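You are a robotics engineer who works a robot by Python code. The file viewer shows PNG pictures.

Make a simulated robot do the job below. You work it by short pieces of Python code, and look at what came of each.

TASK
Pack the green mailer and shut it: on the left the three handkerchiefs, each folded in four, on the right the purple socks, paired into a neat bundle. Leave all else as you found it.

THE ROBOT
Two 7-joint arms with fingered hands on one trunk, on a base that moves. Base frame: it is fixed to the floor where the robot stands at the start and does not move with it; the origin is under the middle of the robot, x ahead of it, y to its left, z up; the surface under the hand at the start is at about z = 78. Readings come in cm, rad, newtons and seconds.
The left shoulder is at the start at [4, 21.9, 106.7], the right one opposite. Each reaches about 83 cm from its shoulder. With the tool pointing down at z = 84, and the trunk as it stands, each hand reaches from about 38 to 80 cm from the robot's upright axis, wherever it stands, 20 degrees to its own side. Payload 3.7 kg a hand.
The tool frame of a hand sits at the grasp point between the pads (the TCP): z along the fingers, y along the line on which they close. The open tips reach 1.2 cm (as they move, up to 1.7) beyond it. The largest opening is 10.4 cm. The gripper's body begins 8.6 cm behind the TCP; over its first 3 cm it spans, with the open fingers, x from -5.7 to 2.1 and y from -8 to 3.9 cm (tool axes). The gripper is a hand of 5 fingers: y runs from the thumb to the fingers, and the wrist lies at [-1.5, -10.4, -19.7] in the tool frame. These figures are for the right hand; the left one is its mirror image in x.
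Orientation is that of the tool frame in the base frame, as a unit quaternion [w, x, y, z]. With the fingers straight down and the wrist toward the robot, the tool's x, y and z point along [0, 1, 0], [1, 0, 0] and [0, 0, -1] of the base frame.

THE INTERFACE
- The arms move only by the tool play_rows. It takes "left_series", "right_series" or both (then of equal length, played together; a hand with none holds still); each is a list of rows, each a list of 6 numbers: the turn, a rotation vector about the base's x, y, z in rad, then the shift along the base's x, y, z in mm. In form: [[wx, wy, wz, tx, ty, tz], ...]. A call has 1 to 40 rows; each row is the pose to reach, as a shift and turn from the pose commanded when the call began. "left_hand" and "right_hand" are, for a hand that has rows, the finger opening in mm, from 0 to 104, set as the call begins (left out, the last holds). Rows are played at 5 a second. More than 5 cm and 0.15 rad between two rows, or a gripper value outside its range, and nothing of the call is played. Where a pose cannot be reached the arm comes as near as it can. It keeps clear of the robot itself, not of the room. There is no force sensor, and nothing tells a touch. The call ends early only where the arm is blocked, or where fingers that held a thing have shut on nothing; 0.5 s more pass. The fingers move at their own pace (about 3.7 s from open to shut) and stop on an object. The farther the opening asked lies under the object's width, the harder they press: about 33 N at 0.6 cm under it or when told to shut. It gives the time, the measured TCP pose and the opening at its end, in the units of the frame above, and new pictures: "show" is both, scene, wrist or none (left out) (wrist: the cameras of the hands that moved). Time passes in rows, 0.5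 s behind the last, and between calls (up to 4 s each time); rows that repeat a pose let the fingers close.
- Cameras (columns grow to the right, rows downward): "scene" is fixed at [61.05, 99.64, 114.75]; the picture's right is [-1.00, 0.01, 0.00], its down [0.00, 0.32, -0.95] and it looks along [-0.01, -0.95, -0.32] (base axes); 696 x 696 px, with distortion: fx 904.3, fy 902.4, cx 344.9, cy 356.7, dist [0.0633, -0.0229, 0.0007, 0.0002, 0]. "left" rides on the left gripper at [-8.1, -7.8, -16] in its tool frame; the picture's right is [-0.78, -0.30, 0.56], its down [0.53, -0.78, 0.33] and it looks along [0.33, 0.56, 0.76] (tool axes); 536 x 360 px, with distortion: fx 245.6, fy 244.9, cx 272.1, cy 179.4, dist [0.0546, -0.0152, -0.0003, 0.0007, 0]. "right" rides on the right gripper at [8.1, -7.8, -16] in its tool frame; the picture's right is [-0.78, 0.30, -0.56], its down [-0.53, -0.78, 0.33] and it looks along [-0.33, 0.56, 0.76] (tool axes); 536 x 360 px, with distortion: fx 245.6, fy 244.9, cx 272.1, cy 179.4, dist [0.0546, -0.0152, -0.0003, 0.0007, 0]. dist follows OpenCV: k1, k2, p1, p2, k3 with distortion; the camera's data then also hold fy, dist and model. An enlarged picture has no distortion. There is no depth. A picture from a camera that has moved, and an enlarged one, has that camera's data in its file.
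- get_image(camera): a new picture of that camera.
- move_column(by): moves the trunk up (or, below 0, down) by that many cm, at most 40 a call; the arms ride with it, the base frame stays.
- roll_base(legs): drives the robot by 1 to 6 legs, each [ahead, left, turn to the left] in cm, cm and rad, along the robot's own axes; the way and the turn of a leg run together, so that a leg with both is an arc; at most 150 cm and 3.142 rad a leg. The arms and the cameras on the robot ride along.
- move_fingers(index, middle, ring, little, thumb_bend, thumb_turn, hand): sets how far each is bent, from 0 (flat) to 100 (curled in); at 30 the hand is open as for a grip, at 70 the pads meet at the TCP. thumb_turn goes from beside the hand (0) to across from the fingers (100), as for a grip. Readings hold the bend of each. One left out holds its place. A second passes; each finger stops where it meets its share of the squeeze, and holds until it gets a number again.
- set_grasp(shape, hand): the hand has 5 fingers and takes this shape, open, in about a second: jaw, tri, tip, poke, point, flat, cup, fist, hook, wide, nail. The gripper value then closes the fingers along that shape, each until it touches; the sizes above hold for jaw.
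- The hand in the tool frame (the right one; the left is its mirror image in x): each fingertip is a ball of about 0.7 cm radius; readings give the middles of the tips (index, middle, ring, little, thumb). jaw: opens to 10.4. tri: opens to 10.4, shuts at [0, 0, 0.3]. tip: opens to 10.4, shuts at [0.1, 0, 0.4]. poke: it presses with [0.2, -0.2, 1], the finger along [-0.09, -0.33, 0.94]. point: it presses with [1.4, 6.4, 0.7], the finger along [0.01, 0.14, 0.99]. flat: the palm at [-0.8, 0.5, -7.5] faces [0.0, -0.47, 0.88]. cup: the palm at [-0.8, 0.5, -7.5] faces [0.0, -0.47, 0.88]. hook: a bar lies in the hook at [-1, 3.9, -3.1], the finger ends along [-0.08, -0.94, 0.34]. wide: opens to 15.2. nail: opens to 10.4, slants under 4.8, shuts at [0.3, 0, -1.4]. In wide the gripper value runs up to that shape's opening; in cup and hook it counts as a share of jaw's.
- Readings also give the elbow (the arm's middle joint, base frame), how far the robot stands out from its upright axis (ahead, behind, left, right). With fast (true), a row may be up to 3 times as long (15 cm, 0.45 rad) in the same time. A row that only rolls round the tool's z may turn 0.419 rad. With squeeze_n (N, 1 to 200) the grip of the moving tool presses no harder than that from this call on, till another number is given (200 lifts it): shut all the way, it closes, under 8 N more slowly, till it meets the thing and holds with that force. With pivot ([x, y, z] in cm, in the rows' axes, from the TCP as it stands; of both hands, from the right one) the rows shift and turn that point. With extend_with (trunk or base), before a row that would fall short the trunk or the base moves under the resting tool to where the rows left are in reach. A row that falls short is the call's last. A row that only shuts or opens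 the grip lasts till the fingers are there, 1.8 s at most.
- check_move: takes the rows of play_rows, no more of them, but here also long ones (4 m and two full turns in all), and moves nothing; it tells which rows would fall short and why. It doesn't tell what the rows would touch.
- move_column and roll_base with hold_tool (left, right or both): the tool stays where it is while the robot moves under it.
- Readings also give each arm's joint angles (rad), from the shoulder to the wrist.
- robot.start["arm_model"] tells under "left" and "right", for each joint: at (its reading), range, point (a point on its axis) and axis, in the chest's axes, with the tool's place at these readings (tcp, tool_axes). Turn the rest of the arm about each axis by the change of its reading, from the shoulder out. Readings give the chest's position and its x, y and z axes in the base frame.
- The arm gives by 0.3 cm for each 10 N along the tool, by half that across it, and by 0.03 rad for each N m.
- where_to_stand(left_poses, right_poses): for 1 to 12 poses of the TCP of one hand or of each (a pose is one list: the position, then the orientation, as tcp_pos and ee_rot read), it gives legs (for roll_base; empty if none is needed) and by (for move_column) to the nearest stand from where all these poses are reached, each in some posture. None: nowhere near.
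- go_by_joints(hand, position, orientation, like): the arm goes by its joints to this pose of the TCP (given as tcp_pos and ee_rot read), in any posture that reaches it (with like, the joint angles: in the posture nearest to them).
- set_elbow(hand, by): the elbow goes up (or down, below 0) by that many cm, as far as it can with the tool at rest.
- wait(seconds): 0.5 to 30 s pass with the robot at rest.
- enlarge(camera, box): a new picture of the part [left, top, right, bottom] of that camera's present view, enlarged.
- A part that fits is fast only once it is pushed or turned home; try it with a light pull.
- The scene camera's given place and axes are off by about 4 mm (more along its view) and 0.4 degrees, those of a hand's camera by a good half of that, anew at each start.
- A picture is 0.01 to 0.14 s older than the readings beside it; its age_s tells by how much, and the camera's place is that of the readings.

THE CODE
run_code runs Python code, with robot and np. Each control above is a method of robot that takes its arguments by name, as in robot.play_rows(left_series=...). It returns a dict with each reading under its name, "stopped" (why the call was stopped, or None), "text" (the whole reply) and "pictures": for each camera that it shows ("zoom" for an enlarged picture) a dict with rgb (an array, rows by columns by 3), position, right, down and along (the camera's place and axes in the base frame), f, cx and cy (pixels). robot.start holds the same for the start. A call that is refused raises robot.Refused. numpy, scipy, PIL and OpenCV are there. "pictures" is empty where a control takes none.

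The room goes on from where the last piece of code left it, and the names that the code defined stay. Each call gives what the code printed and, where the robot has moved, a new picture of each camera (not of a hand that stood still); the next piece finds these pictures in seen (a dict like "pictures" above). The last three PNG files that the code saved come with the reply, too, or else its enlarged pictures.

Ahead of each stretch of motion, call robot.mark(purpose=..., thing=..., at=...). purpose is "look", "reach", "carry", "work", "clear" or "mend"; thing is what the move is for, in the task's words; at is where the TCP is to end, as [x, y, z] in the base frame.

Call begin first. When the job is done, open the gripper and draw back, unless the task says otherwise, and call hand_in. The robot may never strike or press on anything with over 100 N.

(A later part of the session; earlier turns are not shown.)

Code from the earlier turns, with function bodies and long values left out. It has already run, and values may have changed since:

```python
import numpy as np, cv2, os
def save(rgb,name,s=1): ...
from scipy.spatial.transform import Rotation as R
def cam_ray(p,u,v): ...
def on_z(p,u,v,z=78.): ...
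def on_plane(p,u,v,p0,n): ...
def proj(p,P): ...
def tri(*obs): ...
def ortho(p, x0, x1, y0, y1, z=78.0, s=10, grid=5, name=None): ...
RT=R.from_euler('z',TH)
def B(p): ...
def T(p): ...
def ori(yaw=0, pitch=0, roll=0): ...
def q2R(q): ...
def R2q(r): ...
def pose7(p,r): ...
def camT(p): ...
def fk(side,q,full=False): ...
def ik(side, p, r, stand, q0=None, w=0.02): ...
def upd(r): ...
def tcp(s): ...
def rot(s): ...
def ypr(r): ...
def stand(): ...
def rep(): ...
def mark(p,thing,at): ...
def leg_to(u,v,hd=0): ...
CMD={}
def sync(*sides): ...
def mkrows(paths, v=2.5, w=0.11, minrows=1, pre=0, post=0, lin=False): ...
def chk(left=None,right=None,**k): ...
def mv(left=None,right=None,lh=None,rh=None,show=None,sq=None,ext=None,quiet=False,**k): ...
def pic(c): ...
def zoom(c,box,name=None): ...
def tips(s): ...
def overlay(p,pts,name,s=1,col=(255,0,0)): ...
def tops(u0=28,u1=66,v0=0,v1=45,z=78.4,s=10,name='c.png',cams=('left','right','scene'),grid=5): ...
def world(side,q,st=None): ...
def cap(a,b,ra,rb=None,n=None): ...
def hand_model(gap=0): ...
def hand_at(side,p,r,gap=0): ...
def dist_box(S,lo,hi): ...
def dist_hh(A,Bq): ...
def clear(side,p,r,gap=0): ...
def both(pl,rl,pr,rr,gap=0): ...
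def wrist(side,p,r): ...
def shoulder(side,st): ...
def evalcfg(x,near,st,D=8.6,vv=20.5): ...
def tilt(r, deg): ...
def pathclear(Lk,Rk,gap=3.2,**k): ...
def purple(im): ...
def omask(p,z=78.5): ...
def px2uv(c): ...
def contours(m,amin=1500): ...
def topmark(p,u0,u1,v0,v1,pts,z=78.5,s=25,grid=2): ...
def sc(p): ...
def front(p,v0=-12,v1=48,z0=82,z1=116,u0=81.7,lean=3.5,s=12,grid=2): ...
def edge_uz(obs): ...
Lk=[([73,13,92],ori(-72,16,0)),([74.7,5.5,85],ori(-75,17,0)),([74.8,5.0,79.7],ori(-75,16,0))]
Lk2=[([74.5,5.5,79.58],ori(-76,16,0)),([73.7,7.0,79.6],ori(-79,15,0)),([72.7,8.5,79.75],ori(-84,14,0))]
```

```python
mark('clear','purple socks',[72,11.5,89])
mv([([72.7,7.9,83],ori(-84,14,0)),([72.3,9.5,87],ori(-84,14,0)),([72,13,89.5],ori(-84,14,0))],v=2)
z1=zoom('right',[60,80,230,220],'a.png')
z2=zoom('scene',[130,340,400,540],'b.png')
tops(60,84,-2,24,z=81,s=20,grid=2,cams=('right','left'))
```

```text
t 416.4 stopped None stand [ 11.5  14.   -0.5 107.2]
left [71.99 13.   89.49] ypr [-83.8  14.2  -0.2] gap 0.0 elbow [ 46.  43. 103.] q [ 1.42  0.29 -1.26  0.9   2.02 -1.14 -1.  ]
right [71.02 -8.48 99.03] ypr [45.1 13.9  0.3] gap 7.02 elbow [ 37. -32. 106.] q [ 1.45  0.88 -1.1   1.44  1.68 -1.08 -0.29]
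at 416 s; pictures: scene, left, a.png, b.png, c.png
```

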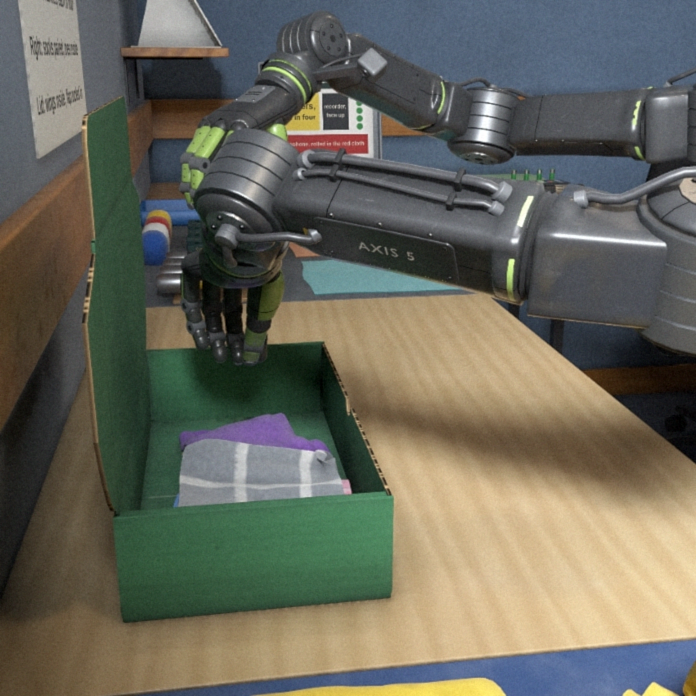

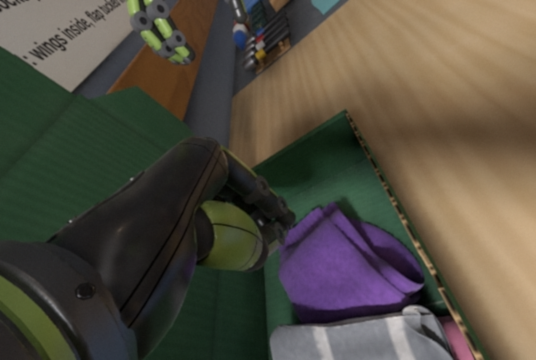

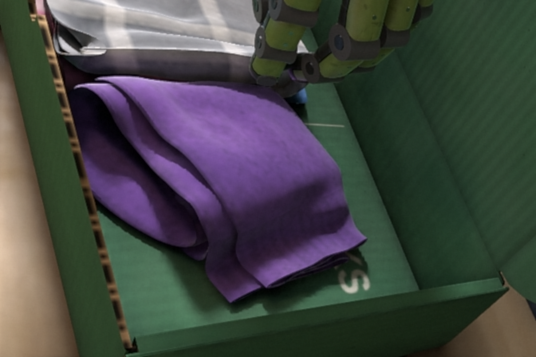

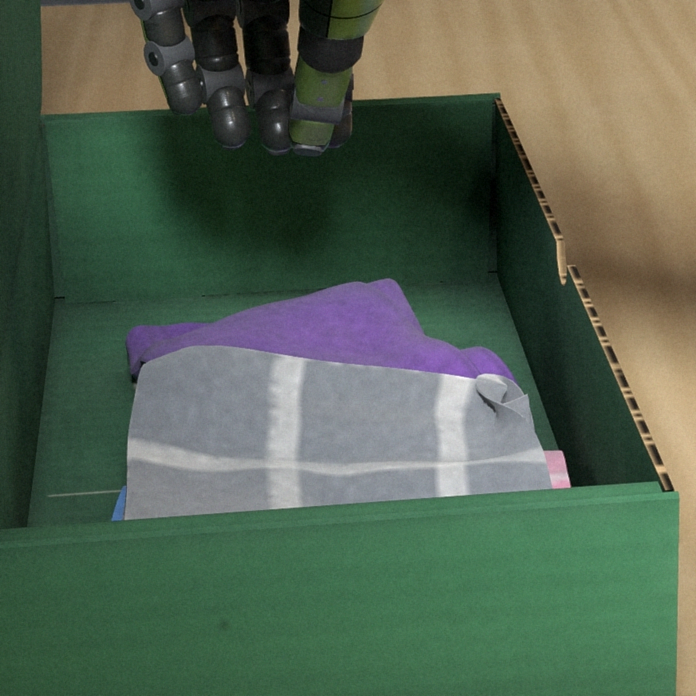

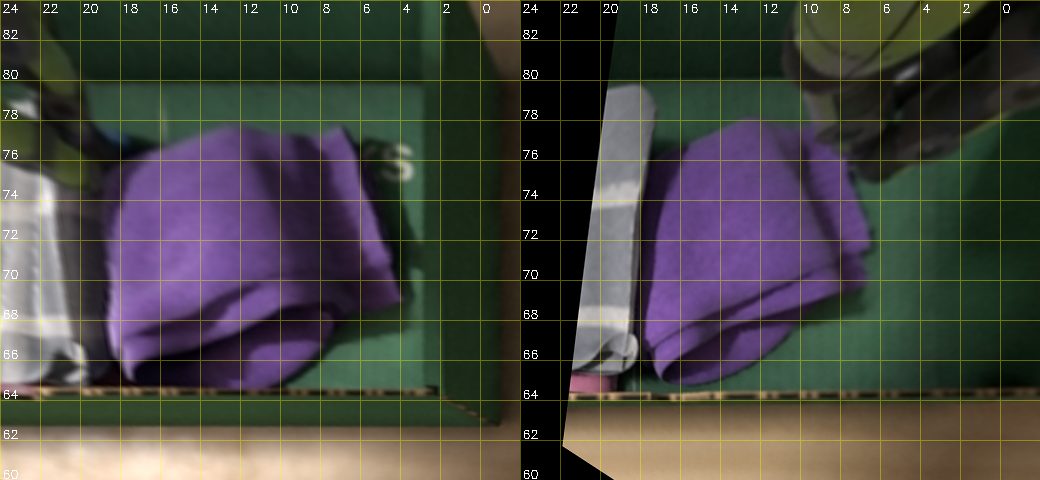

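```python
mark('work','purple socks (centre the bundle in its half)',[71.7,12,80.7])
mv([([71,14.3,85],ori(-84,10,0)),([70.8,14.3,80.65],ori(-84,8,0))],v=1.8,post=1)
print(tips('left').round(1))
z1=zoom('right',[60,80,230,220],'a.png')
```

```text
t 418.5 stopped None stand [ 11.5  14.   -0.5 107.2]
left [70.84 14.28 80.93] ypr [-84.1   8.4   0.4] gap 0.0 elbow [ 46.  43. 100.] q [ 1.33  0.31 -1.35  0.93  1.95 -1.06 -1.04]
right [70.99 -8.47 99.05] ypr [45.1 13.9  0.3] gap 7.02 elbow [ 37. -32. 106.] q [ 1.45  0.88 -1.1   1.44  1.68 -1.08 -0.29]
[[69.9 14.3 80.8]
 [72.  13.8 80.7]
 [73.6 14.6 80.8]
 [75.  14.7 82.3]
 [70.9 13.6 81.3]]
at 418 s; pictures: scene, left, a.png
```

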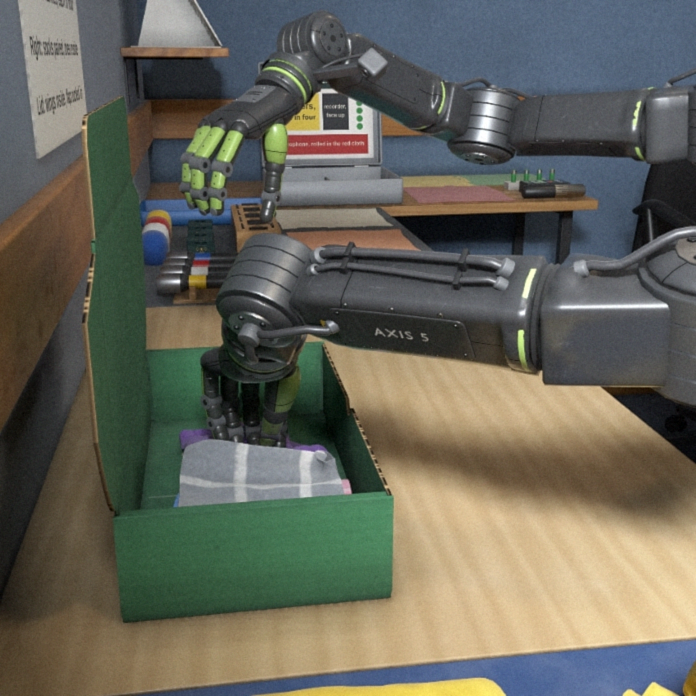

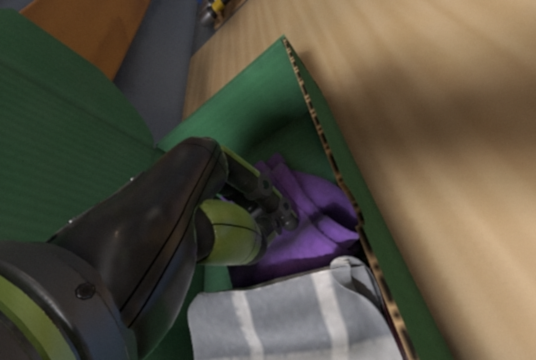

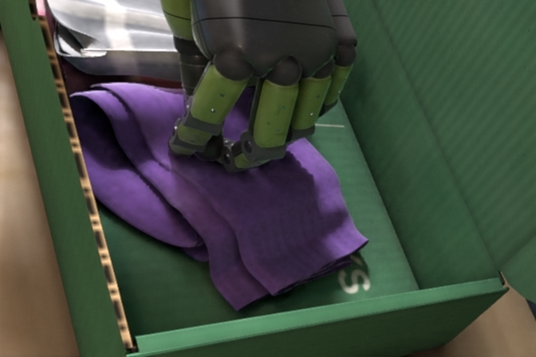

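```python
mv([([71.0,14.0,80.8],None),([71.8,12.4,80.8],None)],v=0.7,post=1,quiet=True)
mark('reach','lid of the green mailer (left wing)',[70,28,98])
mv([([71.8,12.4,85],ori(-84,9,0)),([71.3,16,91.5],ori(-78,13,0)),([70,28,98],ori(-60,16,0))],v=2.6)
z1=zoom('right',[60,80,230,220],'a.png')
z2=zoom('left',[280,120,440,360],'b.png')
tops(60,84,-2,38,z=81,s=14,grid=2,cams=('right','left'))
```

```text
t 423.0 stopped None stand [ 11.5  14.   -0.5 107.2]
left [70.   28.12 98.07] ypr [-59.8  16.1   0.1] gap 0.02 elbow [ 39.  57. 107.] q [ 1.54  0.81 -1.29  1.43  1.92 -0.98 -0.51]
right [71.03 -8.4  99.04] ypr [45.1 13.9  0.3] gap 7.02 elbow [ 37. -32. 106.] q [ 1.45  0.88 -1.1   1.44  1.68 -1.08 -0.29]
at 423 s; pictures: scene, left, a.png, b.png, c.png
```

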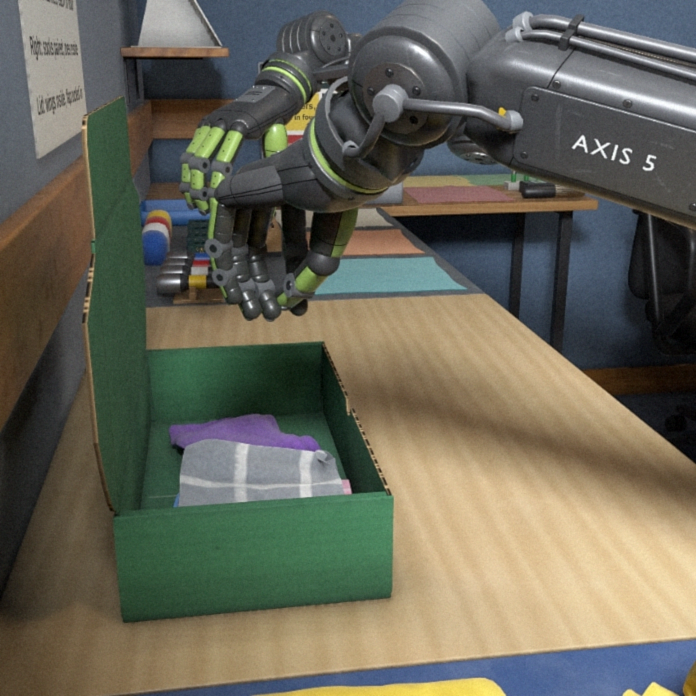

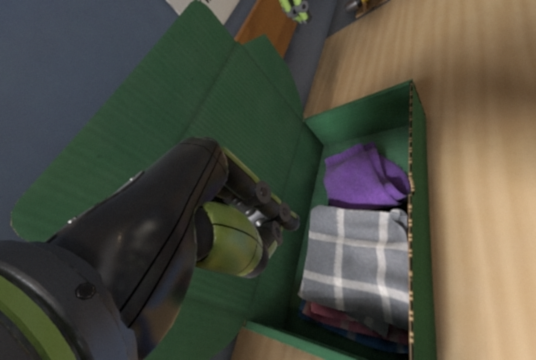

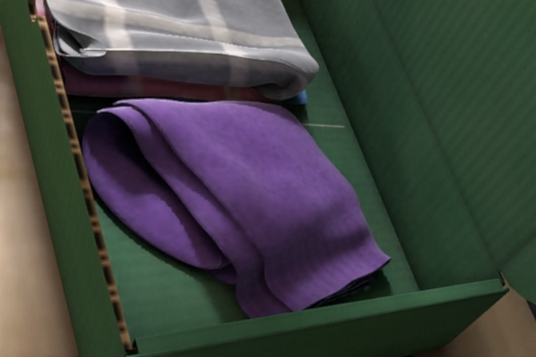

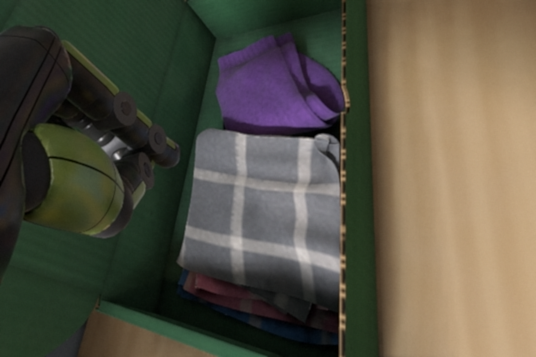

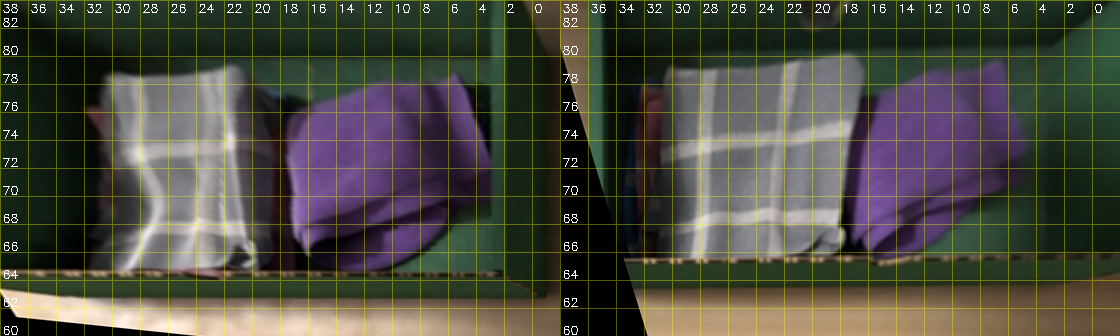

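```python
HG=np.array([81.75,86.3]); VL,VR=34.45,1.25; LP=17.6; FL=7.3
WO=np.array([(0,0.5),(1.6,1.2),(3.3,2.4),(5.5,4.8),(6.8,6.9),(7.3,8.3),(7.3,14.7),(0.5,17.0),(0,17.4)])
def lidpts(th,pl_=0,pr_=0,ps_=0):
    # th: tilt forward from upright; wing folds; flap fold (deg)
    t=np.radians(th); er=np.array([-np.sin(t),0,np.cos(t)]); en=np.array([-np.cos(t),0,-np.sin(t)]); ev=np.array([0,1.,0])
    H=lambda v:np.array([HG[0],v,HG[1]])
    out={'panel':np.array([H(VL),H(VL)+LP*er,H(VR)+LP*er,H(VR)])}
    for nm,v,sg,ph in (('wl',VL,1,pl_),('wr',VR,-1,pr_)):
        d=sg*ev*np.cos(np.radians(ph))+en*np.sin(np.radians(ph))
        out[nm]=np.array([H(v)+r*er+w*d for w,r in WO])
    d=er*np.cos(np.radians(ps_))+en*np.sin(np.radians(ps_))
    out['flap']=np.array([H(v)+LP*er+a*d for v,a in ((VL-.15,0),(VL-.15,5.3),(VL-.7,6.7),(VL-2.1,FL),(VR+2.1,FL),(VR+.7,6.7),(VR+.15,5.3),(VR+.15,0))])
    return out
BOXL=[np.array([[63.5,0,86.35],[81.9,0,86.35],[81.9,35.7,86.35],[63.5,35.7,86.35]])]
def drawlid(p,*a,sc=1):
    im=np.ascontiguousarray(p['rgb']).astype(np.uint8).copy()
    if sc!=1: im=cv2.resize(im,None,fx=sc,fy=sc,interpolation=cv2.INTER_CUBIC)
    for k,P in list(lidpts(*a).items())+[('b',BOXL[0])]:
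        Q=np.vstack([np.linspace(P[i],P[(i+1)%len(P)],12) for i in range(len(P))])
        ok=((Q-p['position'])@p['along']/np.linalg.norm(Q-p['position'],axis=1))>0.5
        for q in (proj(p,Q)[ok]*sc+(sc-1)/2):
            cv2.circle(im,(int(round(q[0])),int(round(q[1]))),1,(255,255,0) if k!='b' else (255,80,80),-1)
    return im
pL,pR=pic('left'),pic('right'); zl=zoom('scene',[20,80,440,540])
save(np.hstack([drawlid(pL,-2,sc=1.4),drawlid(pR,-2,sc=1.4)]),'a.png'); save(drawlid(zl,-2),'b.png')
```

```text
at 423 s; pictures: a.png, b.png
```

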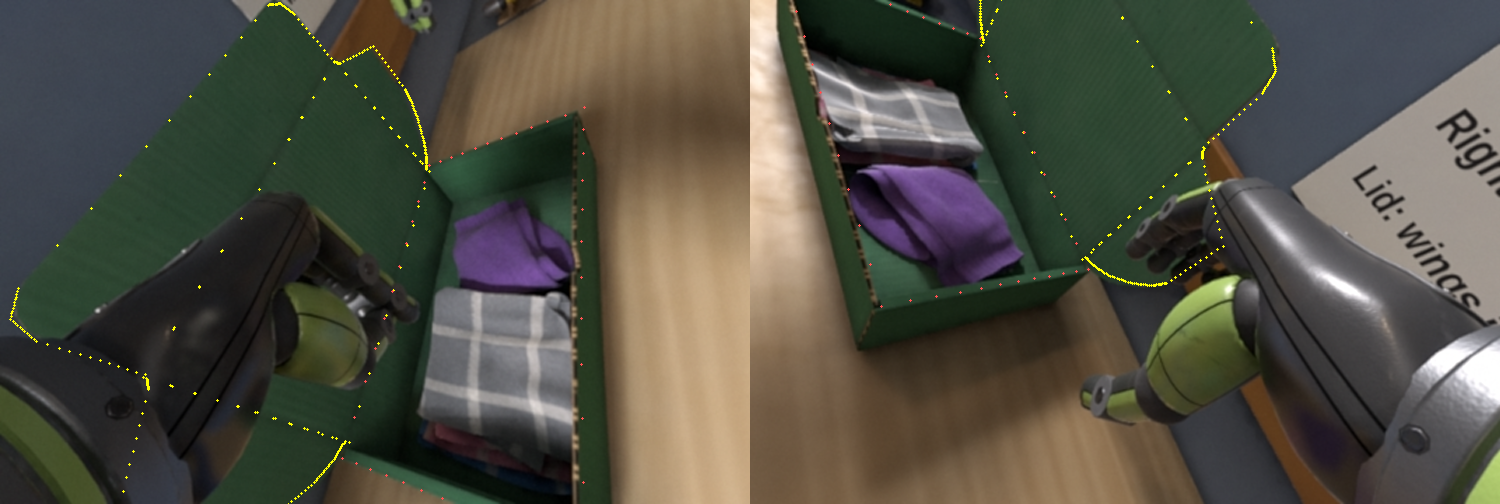

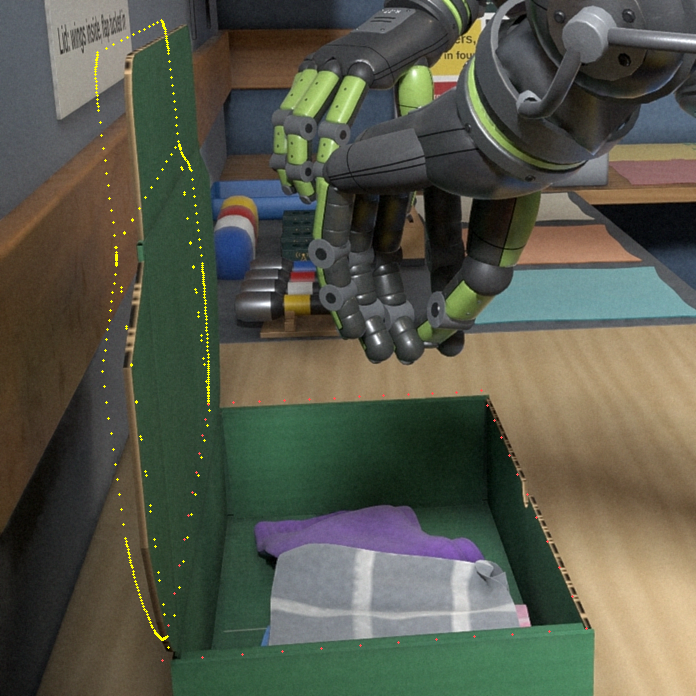

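```python
from matplotlib.path import Path as MPath
```

```text
Traceback (most recent call last):
  File "code163", line 1, in <module>
    from matplotlib.path import Path as MPath
ModuleNotFoundError: No module named 'matplotlib'
at 423 s; pictures: none, as the robot has not moved
```

```python
HG=np.array([81.65,86.3])
def fill(P,n=14):
    c=P.mean(0); E=np.vstack([np.linspace(P[i],P[(i+1)%len(P)],int(np.linalg.norm(P[i]-P[(i+1)%len(P)])/0.35)+2) for i in range(len(P))])
    return np.vstack([c+(E-c)*k for k in np.linspace(0.03,1,n)])
def lidclear(side,p,r,gap,*st,show=True):
    S=hand_at(side,p,r,gap); M=hand_model(gap); o={}
    for k,P in lidpts(*st).items():
        Q=fill(P,30 if k=='panel' else 14); D=np.linalg.norm(S[:,None,:3]-Q[None],axis=2).min(1)-S[:,3]-0.12
        i=D.argmin(); o[k]=(round(float(D[i]),1),M[i,:3].round(0).astype(int).tolist())
    def boxd(lo,hi):
        D=np.linalg.norm(np.maximum(np.maximum(np.array(lo)-S[:,:3],S[:,:3]-np.array(hi)),0),axis=1)-S[:,3]; i=D.argmin(); return (round(float(D[i]),1),M[i,:3].round(0).astype(int).tolist())
    o['rail']=boxd([87.2,-99,93],[99,99,104]); o['wall']=boxd([88.8,-99,0],[99,99,200])
    o['wallR']=boxd([63.5,0,78],[81.8,1.1,86.35]); o['wallL']=boxd([63.5,34.6,78],[81.8,35.7,86.35]); o['front']=boxd([63.5,0,78],[63.9,35.7,86.35]); o['table']=boxd([0,-99,0],[99,99,78.1])
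    if show: print(side,np.round(p,1),{k:v for k,v in o.items() if v[0]<3})
    return o
def at_index(side,tip,r,gap):
    x=0.6 if side=='right' else -0.6
    return np.array(tip,float)-(RT.inv()*r).apply([x,0.7+gap/2,0.45])
def wingtip(side,th,ph,w,rr,off=0.92):
    t=np.radians(th); er=np.array([-np.sin(t),0,np.cos(t)]); en=np.array([-np.cos(t),0,-np.sin(t)]); sg=1 if side=='left' else -1
    ev=np.array([0,sg*1.,0]); f_=np.radians(ph); d=ev*np.cos(f_)+en*np.sin(f_); nn=ev*np.sin(f_)-en*np.cos(f_)
    return np.array([HG[0],VL if side=='left' else VR,HG[1]])+rr*er+w*d+off*nn
rR=ori(8,15,20); G=7.0
RA=[(at_index('right',t,r,G),r) for t,r in (([80.3,-10.5,98.5],ori(22,15,12)),([83.3,-8.3,97.2],rR),([83.2,-4.4,97],rR))]
for p,r in RA: lidclear('right',p,r,G,-1)
RB=[]
for ph in (0,30,60,90,112):
    p=at_index('right',wingtip('right',0,ph,5.4,10.7),rR,G); RB.append((p,rR)); lidclear('right',p,rR,G,0,0,ph)
rL=ori(-35,38,0)
for u in (79,80,80.5): lidclear('left',[u,27,98],rL,0,-1)
print(chk([([74,27.5,98],ori(-50,24,0))]*2+[([79.5,27,98],rL)]*6,RA+RB)['text'][:200])
```

```text
right [ 76.7 -12.7  97.7] {}
right [79.3 -9.6 96.3] {'wr': (1.7, [1, 4, 0]), 'rail': (2.0, [-3, 5, -4])}
right [79.2 -5.7 96.1] {'wr': (-0.4, [1, 4, -4]), 'rail': (2.1, [-3, 5, -4])}
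right [78.6 -5.4 96.1] {'wr': (-0.7, [1, 4, -4]), 'rail': (2.7, [-3, 5, -4])}
right [75.8 -5.2 96.1] {'wr': (-0.1, [1, 4, 0])}
right [73.5 -3.5 96.1] {'wr': (-0.0, [1, 4, 0])}
right [72.3 -1.  96.1] {'wr': (0.1, [1, 4, 0])}
right [72.3  1.1 96.1] {'wr': (0.2, [1, 4, 0])}
left [79 27 98] {'panel': (-0.4, [-3, 3, -3]), 'wl': (2.3, [-4, 2, -6]), 'flap': (0.7, [-4, 2, -5])}
left [80 27 98] {'panel': (-1.0, [-3, 3, -3]), 'wl': (1.8, [-4, 2, -7]), 'flap': (-0.2, [-4, 2, -5])}
left [80.5 27.  98. ] {'panel': (-0.9, [-1, 3, -2]), 'wl': (1.5, [-4, 2, -7]), 'flap': (-0.5, [-4, 2, -5])}
15 rows: every row is in reach
left fingertips at the last pose, as now bent (base frame): [[74.2, 37.6, 97.7], [75.4, 39.5, 97.9], [76.0, 40.9, 98.2], [76.2, 42.4, 99.4], [74.6, 38.6, 98.5]]
right fingertips at the last pose, as now bent (base frame): [[75.1, 13.7, 97.1], [75.7, 12.2, 96.6], [76.3, 10.6, 96.4], [76.6, 8.9, 97.1], [67.4, 10.8, 94.8]]
every row is in reach
left fingertips at the last pose, as now bent (base frame): [[74.2, 37.6, 97.7], [75.4, 39.5, 97.9], [76.0, 40.9, 98.2], [76.2, 42.4, 99.4], [74.6, 38.6, 98.5]]
right fingertips
at 423 s; pictures: scene
```

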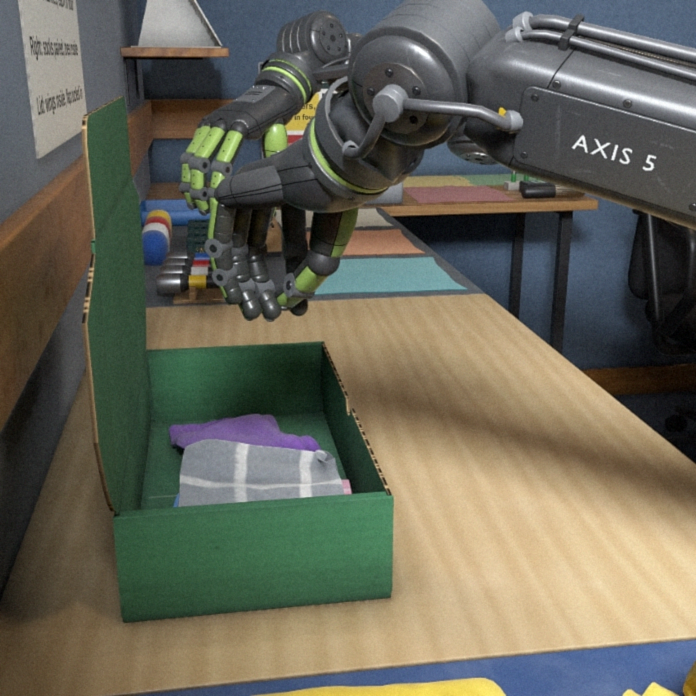

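```python
RA=[(at_index('right',t,r,G),r) for t,r in (([80.3,-11,99],ori(22,15,12)),([83.6,-8.6,97.8],rR),([83.7,-4.5,97.5],rR))]
for p,r in RA: lidclear('right',p,r,G,-1)
LA=[([73,27.7,98],ori(-52,23,0)),([76.5,27.3,98],ori(-42,32,0)),([78.2,27,98],rL)]
lidclear('left',*LA[-1],0,-1)
mark('reach','lid of the green mailer (right wing)',RA[-1][0])
mv(LA,RA,v=2.2,w=0.11)
zl=zoom('scene',[20,80,440,540]); save(drawlid(zl,0),'b.png')
```

```text
right [ 76.7 -13.2  98.2] {}
right [79.6 -9.9 96.9] {'wr': (2.2, [1, 4, 0]), 'rail': (1.7, [-3, 5, -4])}
right [79.7 -5.8 96.6] {'wr': (0.3, [1, 4, -4]), 'rail': (1.6, [-3, 5, -4])}
left [78.2 27.  98. ] {'panel': (0.4, [-3, 3, -3]), 'wl': (2.8, [-4, 2, -5]), 'flap': (1.3, [-4, 2, -4])}
t 425.5 stopped None stand [ 11.5  14.   -0.5 107.3]
left [78.16 27.13 98.03] ypr [-35.2  38.1  -0. ] gap 0.02 elbow [ 38.  57. 105.] q [ 1.46  0.83 -1.41  1.53  1.25 -0.35  0.25]
right [79.75 -5.71 96.69] ypr [ 8.2 14.7 19.8] gap 7.02 elbow [ 40. -28. 105.] q [ 1.46  0.71 -1.22  1.26  1.37 -0.85  0.45]
at 425 s; pictures: scene, right, left, b.png
```

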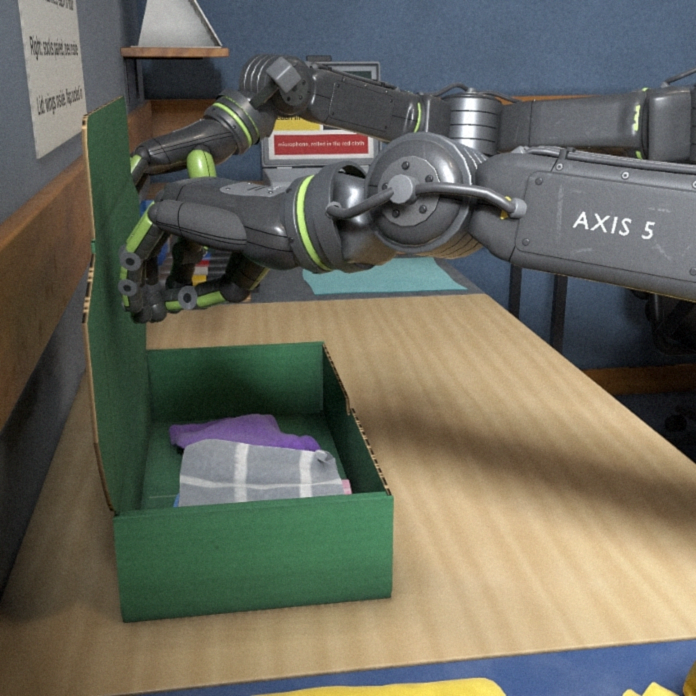

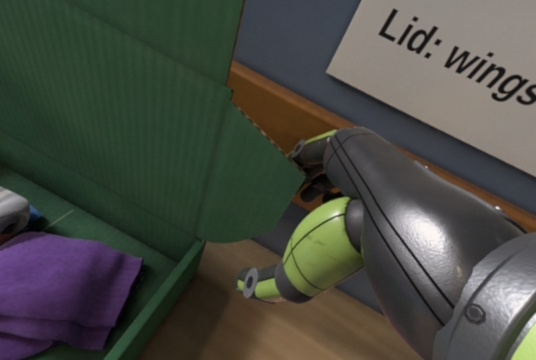

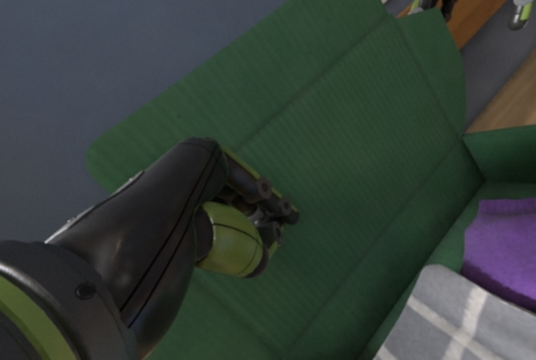

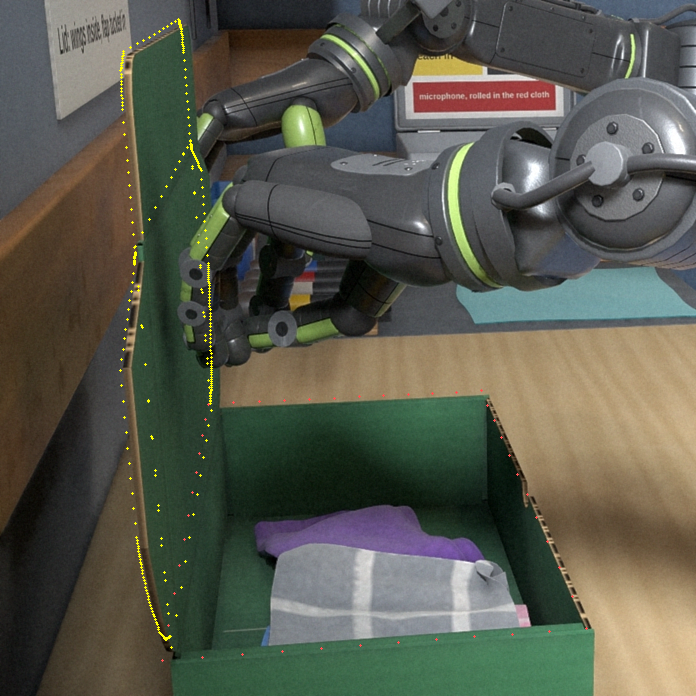

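```python
RB=[(at_index('right',wingtip('right',2,ph,5.3,11),rR,G),rR) for ph in (5,30,55,80,95,108)]
mark('work','lid of the green mailer (fold the right wing in)',RB[-1][0])
mv(right=RB,v=1.3,post=1)
pL,pR=pic('left'),pic('right')
save(np.hstack([drawlid(pL,2,0,108,sc=1.3),drawlid(pR,2,0,108,sc=1.3)]),'a.png')
```

```text
t 428.1 stopped None stand [ 11.5  14.   -0.5 107.4]
left [78.16 27.16 98.  ] ypr [-35.2  38.    0. ] gap 0.0 elbow [ 38.  57. 105.] q [ 1.46  0.83 -1.41  1.53  1.25 -0.34  0.25]
right [71.94  0.83 96.28] ypr [ 7.8 14.7 20.1] gap 6.96 elbow [ 38. -30. 105.] q [ 1.43  0.79 -1.25  1.7   1.09 -0.92  0.91]
at 428 s; pictures: scene, right, a.png
```

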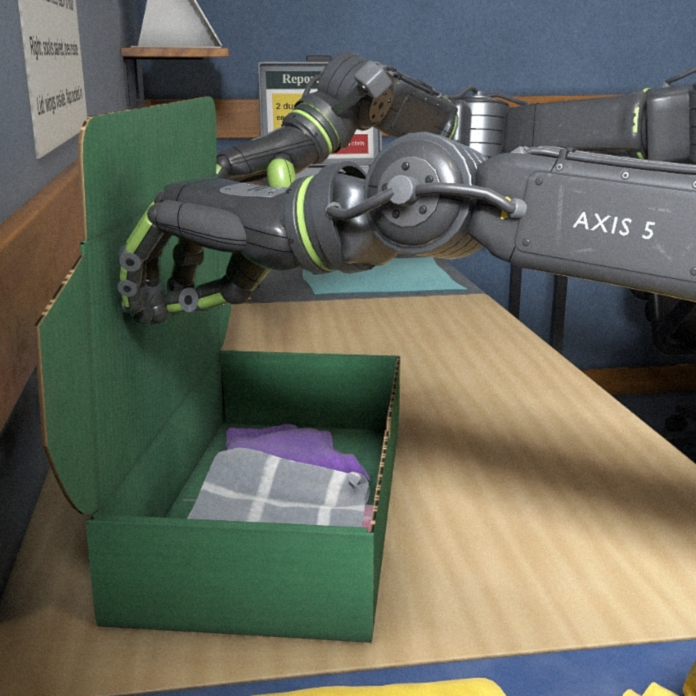

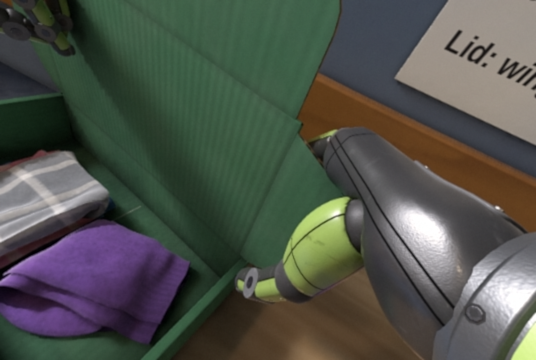

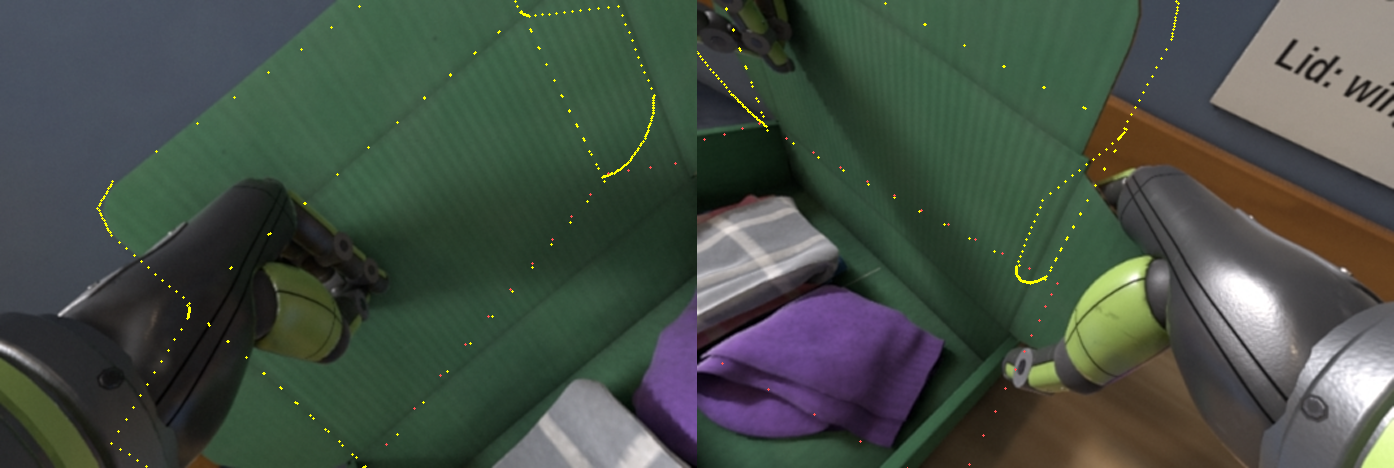

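```python
pS=pic('scene')
for nm,px,zz in (('FL bot',(372,641),78.1),('BL bot',(96,625),78.1),('FL top',(373,532),86.3),('BL top',(88,518),86.3),('FR top',(400,356),86.3),('BR top',(222,351),86.3)):
    print(nm,on_z(pS,*px,zz).round(1))
print('before:')
for nm,px,zz in (('FL bot',(391,597),78.1),('BL bot',(123,621),78.1),('FL top',(392,495),86.3),('BL top',(114,516),86.3),('FR top',(324,343),86.3),('BR top',(147,350),86.3)):
    print(nm,on_z(pS,*px,zz).round(1))
print(tips('right').round(1),tips('left').round(1))
zl=zoom('scene',[0,80,560,660],'b.png')
z1=zoom('right',[200,60,440,300],'a.png')
```

```text
FL bot [65.4 40.  78.1]
BL bot [83.3 35.3 78.1]
FL top [65.4 40.3 86.3]
BL top [83.1 35.6 86.3]
FR top [56.3  6.9 86.3]
BR top [73.6  2.5 86.3]
before:
FL bot [63.1 35.3 78.1]
BL bot [81.5 35.1 78.1]
FL top [63.2 35.7 86.3]
BL top [81.5 35.6 86.3]
FR top [63.1  1.5 86.3]
BR top [81.   1.  86.3]
[[75.9  2.  97.2]
 [76.2  0.6 96.6]
 [76.6 -1.2 96.5]
 [76.7 -2.9 97.2]
 [67.9  0.4 94.9]] [[77.9 26.  97.9]
 [79.1 28.  97.8]
 [80.  29.3 98.1]
 [80.4 30.7 99.3]
 [78.  27.3 98.4]]
at 428 s; pictures: b.png, a.png
```

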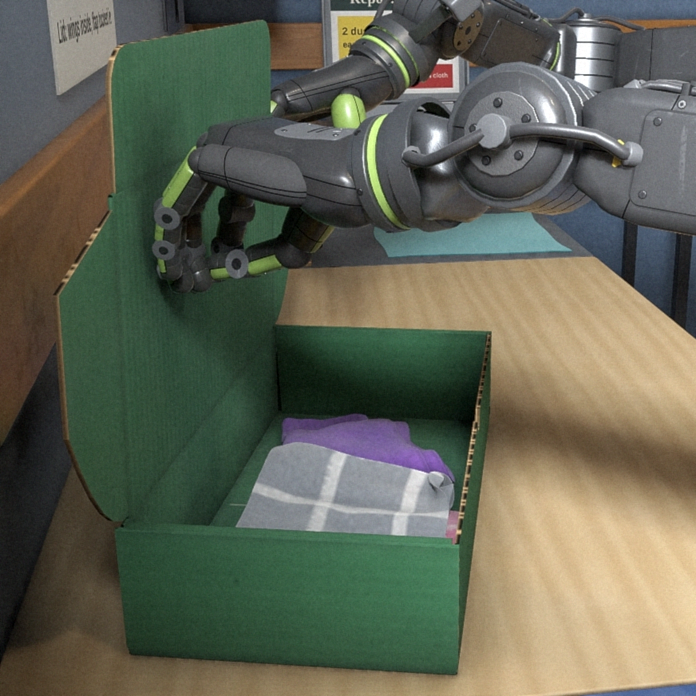

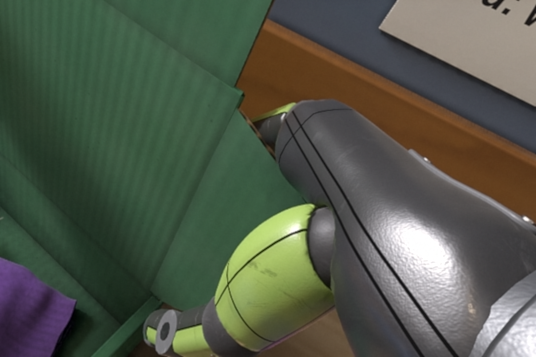

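```python
BEF={'FLb':((391,597),78.1),'BLb':((123,621),78.1),'FLt':((392,495),86.3),'BLt':((114,516),86.3),'FRt':((324,343),86.3),'BRt':((147,350),86.3)}
def fitbox(obs):
    A=np.array([on_z(pS,*BEF[k][0],BEF[k][1])[:2] for k in obs]); Bq=np.array([on_z(pS,*obs[k],BEF[k][1])[:2] for k in obs])
    a,b=A.mean(0),Bq.mean(0); Hm=(A-a).T@(Bq-b); be=np.arctan2(Hm[0,1]-Hm[1,0],Hm[0,0]+Hm[1,1])
    Rm=np.array([[np.cos(be),-np.sin(be)],[np.sin(be),np.cos(be)]]); c=np.array([72.25,18.4])
    d=Rm@(c-a)+b-c; print('resid',((A-a)@Rm.T+b-Bq).round(1).tolist()); return [round(float(np.degrees(be)),1),*d.round(2)]
BP=fitbox({'FLb':(372,641),'BLb':(96,625),'FLt':(373,532),'BLt':(88,518),'FRt':(400,356),'BRt':(222,351)}); print(BP)
C0=np.array([72.7,17.85,0])
def bx(P,bp=None):
    bp=BP if bp is None else bp
    return R.from_euler('z',bp[0],degrees=True).apply(np.array(P,float)-C0)+C0+[bp[1],bp[2],0]
def unbx(P,bp=None):
    bp=BP if bp is None else bp
    return R.from_euler('z',-bp[0],degrees=True).apply(np.array(P,float)-C0-[bp[1],bp[2],0])+C0
def drawlid(p,*a,sc=1):
    im=np.ascontiguousarray(p['rgb']).astype(np.uint8).copy()
    if sc!=1: im=cv2.resize(im,None,fx=sc,fy=sc,interpolation=cv2.INTER_CUBIC)
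    for k,P in list(lidpts(*a).items())+[('b',BOXL[0])]:
        P=bx(P); Q=np.vstack([np.linspace(P[i],P[(i+1)%len(P)],int(np.linalg.norm(P[i]-P[(i+1)%len(P)])/0.7)+2) for i in range(len(P))])
        ok=((Q-p['position'])@p['along']/np.linalg.norm(Q-p['position'],axis=1))>0.5
        for q in (proj(p,Q)[ok]*sc+(sc-1)/2):
            cv2.circle(im,(int(round(q[0])),int(round(q[1]))),1,(255,255,0) if k!='b' else (255,80,80),-1)
    return im
pL,pR=pic('left'),pic('right')
save(np.hstack([drawlid(pL,0,0,0,sc=1.3),drawlid(pR,0,0,0,sc=1.3)]),'a.png'); save(drawlid(zl,0,0,0),'b.png')
print(unbx(tips('right')).round(1))
```

```text
resid [[-0.1, 0.0], [-0.3, -0.2], [0.0, -0.0], [-0.0, -0.0], [0.3, 0.5], [0.1, -0.3]]
[-15.0, np.float64(-2.52), np.float64(2.92)]
[[83.1  1.2 97.2]
 [83.7 -0.1 96.6]
 [84.6 -1.7 96.5]
 [85.1 -3.4 97.2]
 [75.8 -2.4 94.9]]
at 428 s; pictures: a.png, b.png
```

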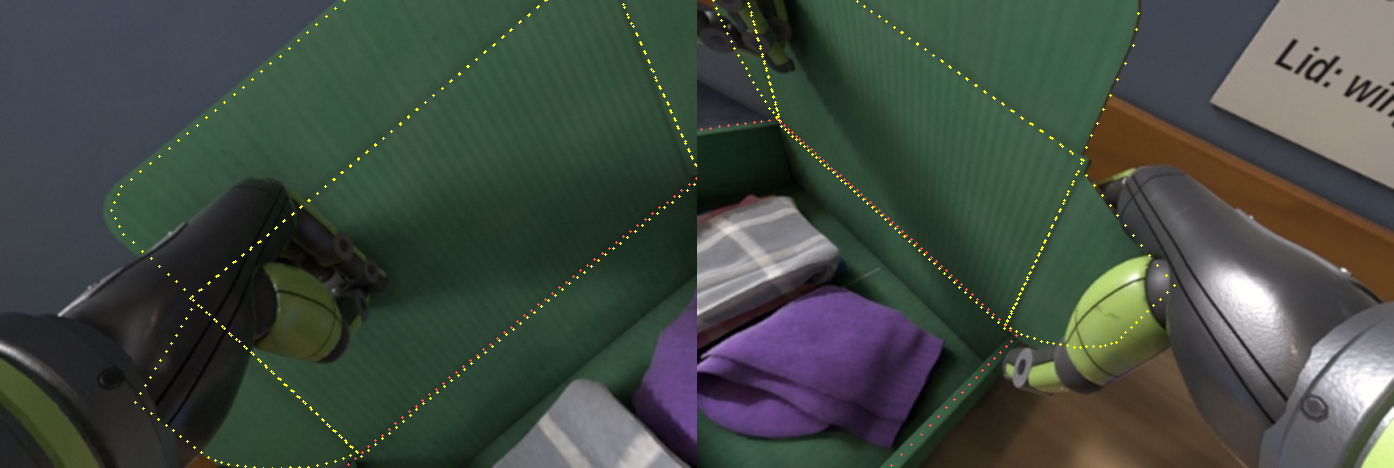

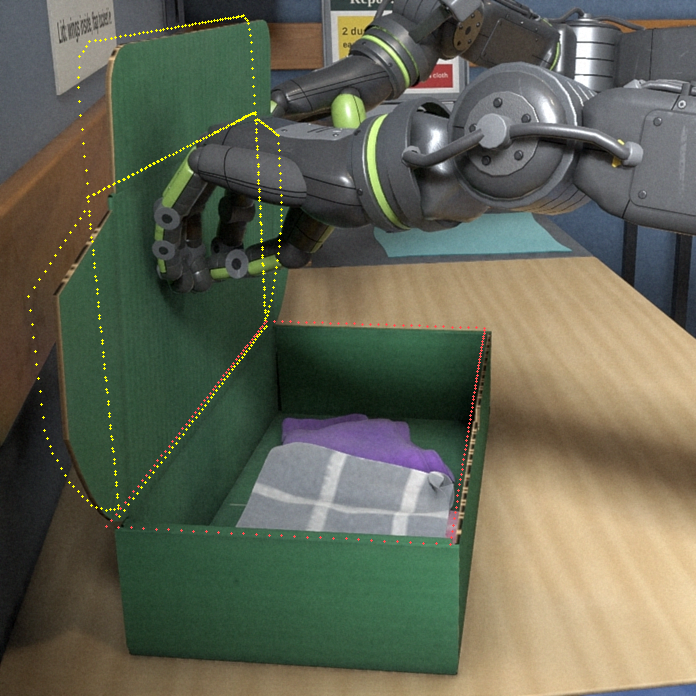

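```python
def at_thumb(side,tip,r,gap): return np.array(tip,float)-(RT.inv()*r).apply([0,-0.75-gap/2,0.3])
def lidclear(side,p,r,gap,*st,show=True,bp=None,S=None,M=None,lim=3):
    if S is None: S=hand_at(side,p,r,gap); M=hand_model(gap)
    SB=unbx(S[:,:3],bp); o={}
    for k,P in lidpts(*st).items():
        Q=fill(P,30 if k=='panel' else 14); D=np.linalg.norm(SB[:,None]-Q[None],axis=2).min(1)-S[:,3]-0.12
        i=D.argmin(); o[k]=(round(float(D[i]),1),M[i,:3].round(0).astype(int).tolist())
    def boxd(X,lo,hi):
        D=np.linalg.norm(np.maximum(np.maximum(np.array(lo)-X,X-np.array(hi)),0),axis=1)-S[:,3]; i=D.argmin(); return (round(float(D[i]),1),M[i,:3].round(0).astype(int).tolist())
    o['rail']=boxd(S[:,:3],[87.2,-99,93],[99,99,104]); o['wall']=boxd(S[:,:3],[88.8,-99,0],[99,99,200])
    o['wallR']=boxd(SB,[63.5,0,78],[81.8,1.1,86.35]); o['wallL']=boxd(SB,[63.5,34.6,78],[81.8,35.7,86.35]); o['front']=boxd(SB,[63.5,0,78],[63.9,35.7,86.35]); o['table']=boxd(S[:,:3],[0,-99,0],[99,99,78.1])
    if show: print(side,np.round(p,1),{k:v for k,v in o.items() if v[0]<lim})
    return o
rR2=ori(5,20,22)
pe=at_thumb('right',[80.3,-1.8,95.2],rR2,2.4)
lidclear('right',pe,rR2,2.4,2,bp=[0,0,0]); lidclear('right',pe,rR2,2.4,2,bp=[0,0,2.5])
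pm=(CMD['right'][0]+pe)/2+[0,-0.6,0]
lidclear('right',pm,ori(6.5,17.5,21),2.9,2,bp=[-12,-2,2.5])
print(chk(None,[(pm,ori(6.5,17.5,21)),(pe,rR2)])['text'][:40])
```

```text
right [82.  -1.8 96.1] {'panel': (2.3, [0, -2, 0]), 'wr': (0.1, [0, -2, 0]), 'rail': (0.9, [-3, 4, -3]), 'wall': (2.5, [-3, 4, -3])}
right [82.  -1.8 96.1] {'wr': (0.1, [0, -2, 0]), 'rail': (0.9, [-3, 4, -3]), 'wall': (2.5, [-3, 4, -3])}
right [77.  -1.1 96.2] {'panel': (2.7, [0, -2, 0]), 'wr': (-0.9, [0, -2, 0])}
6 rows: every row is in reach
right fingertips at the last pose, as now bent (base frame): [[85.1, 12.1, 97.5], [85.7, 10.6, 96.9], [86.3, 9.0, 96.7], [86.5, 7.2, 97.3], [77.5, 9.6, 94.5]]
every row is in reach
right fingertips a
at 428 s; pictures: scene
```

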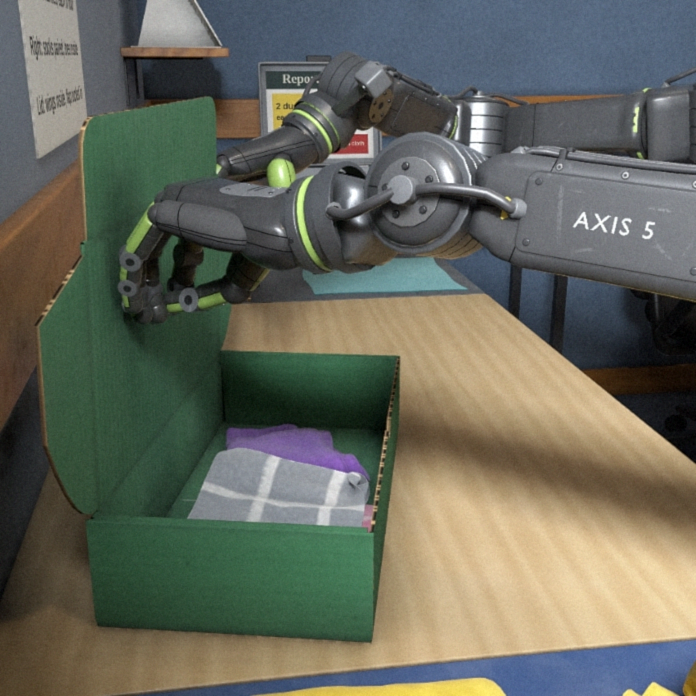

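```python
pe=at_thumb('right',[80.2,-1.4,95.2],rR2,2.4); pm=(CMD['right'][0]+pe)/2+[0,-0.5,0]
mark('mend','green mailer (push it back square)',pe)
mv(right=[(pm,ori(6.5,17.5,21)),(pe,rR2)],rh=24,v=0.75,post=1)
zl=zoom('scene',[0,80,560,660],'b.png')
```

```text
t 431.5 stopped None stand [ 11.5  14.   -0.5 107.1]
left [78.16 27.17 98.  ] ypr [-35.2  38.    0. ] gap 0.06 elbow [ 38.  57. 105.] q [ 1.47  0.83 -1.41  1.53  1.26 -0.35  0.24]
right [81.99 -1.23 96.19] ypr [ 5.3 19.7 22.1] gap 2.46 elbow [ 42. -26. 104.] q [ 1.44  0.63 -1.25  1.25  1.21 -0.72  0.62]
at 432 s; pictures: scene, right, b.png
```

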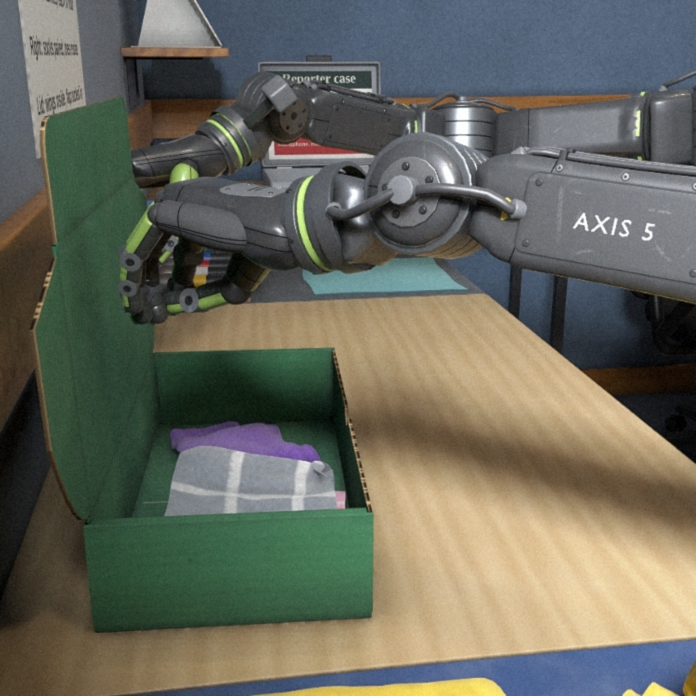

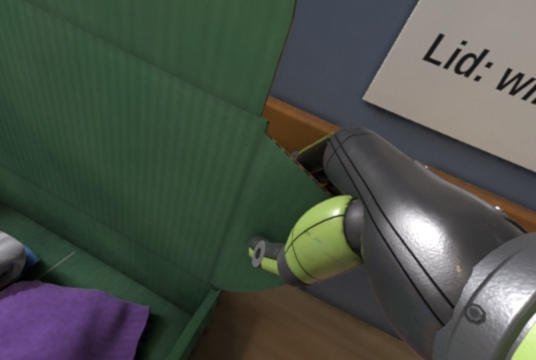

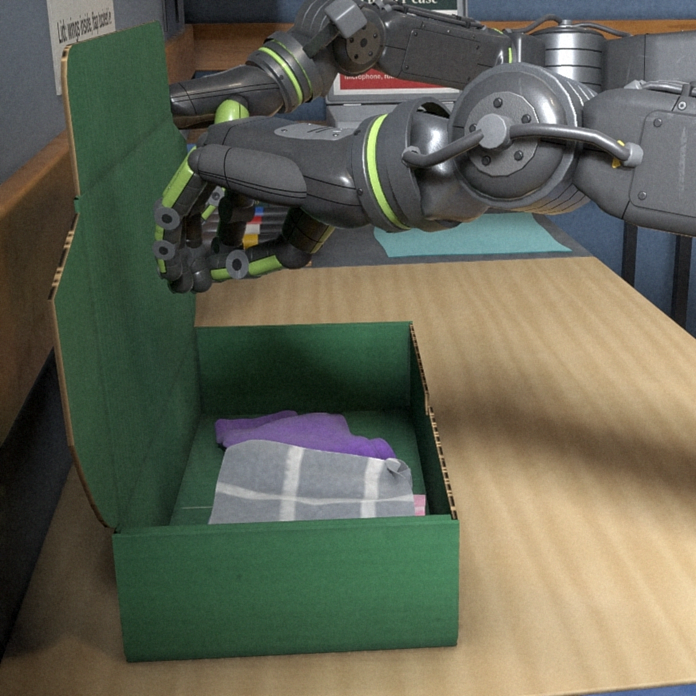

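```python
pS=pic('scene')
BP=fitbox({'FLb':(372,617),'BLb':(95,632),'FLt':(373,513),'BLt':(84,524),'FRt':(334,348),'BRt':(155,352)}); print(BP)
pL,pR=pic('left'),pic('right')
save(np.hstack([drawlid(pL,-2,0,0,sc=1.3),drawlid(pR,-2,0,0,sc=1.3)]),'a.png'); save(drawlid(zl,-2,0,0),'b.png')
print(unbx(tips('right')).round(1))
```

```text
resid [[-0.0, -0.0], [-0.0, -0.2], [0.0, -0.2], [-0.1, -0.0], [0.1, 0.4], [0.0, 0.1]]
[-4.2, np.float64(0.5), np.float64(1.46)]
[[84.7 -1.  96.7]
 [85.2 -2.5 96.1]
 [85.5 -4.2 95.9]
 [85.8 -6.1 96.5]
 [81.2 -2.2 95.3]]
at 432 s; pictures: a.png, b.png
```

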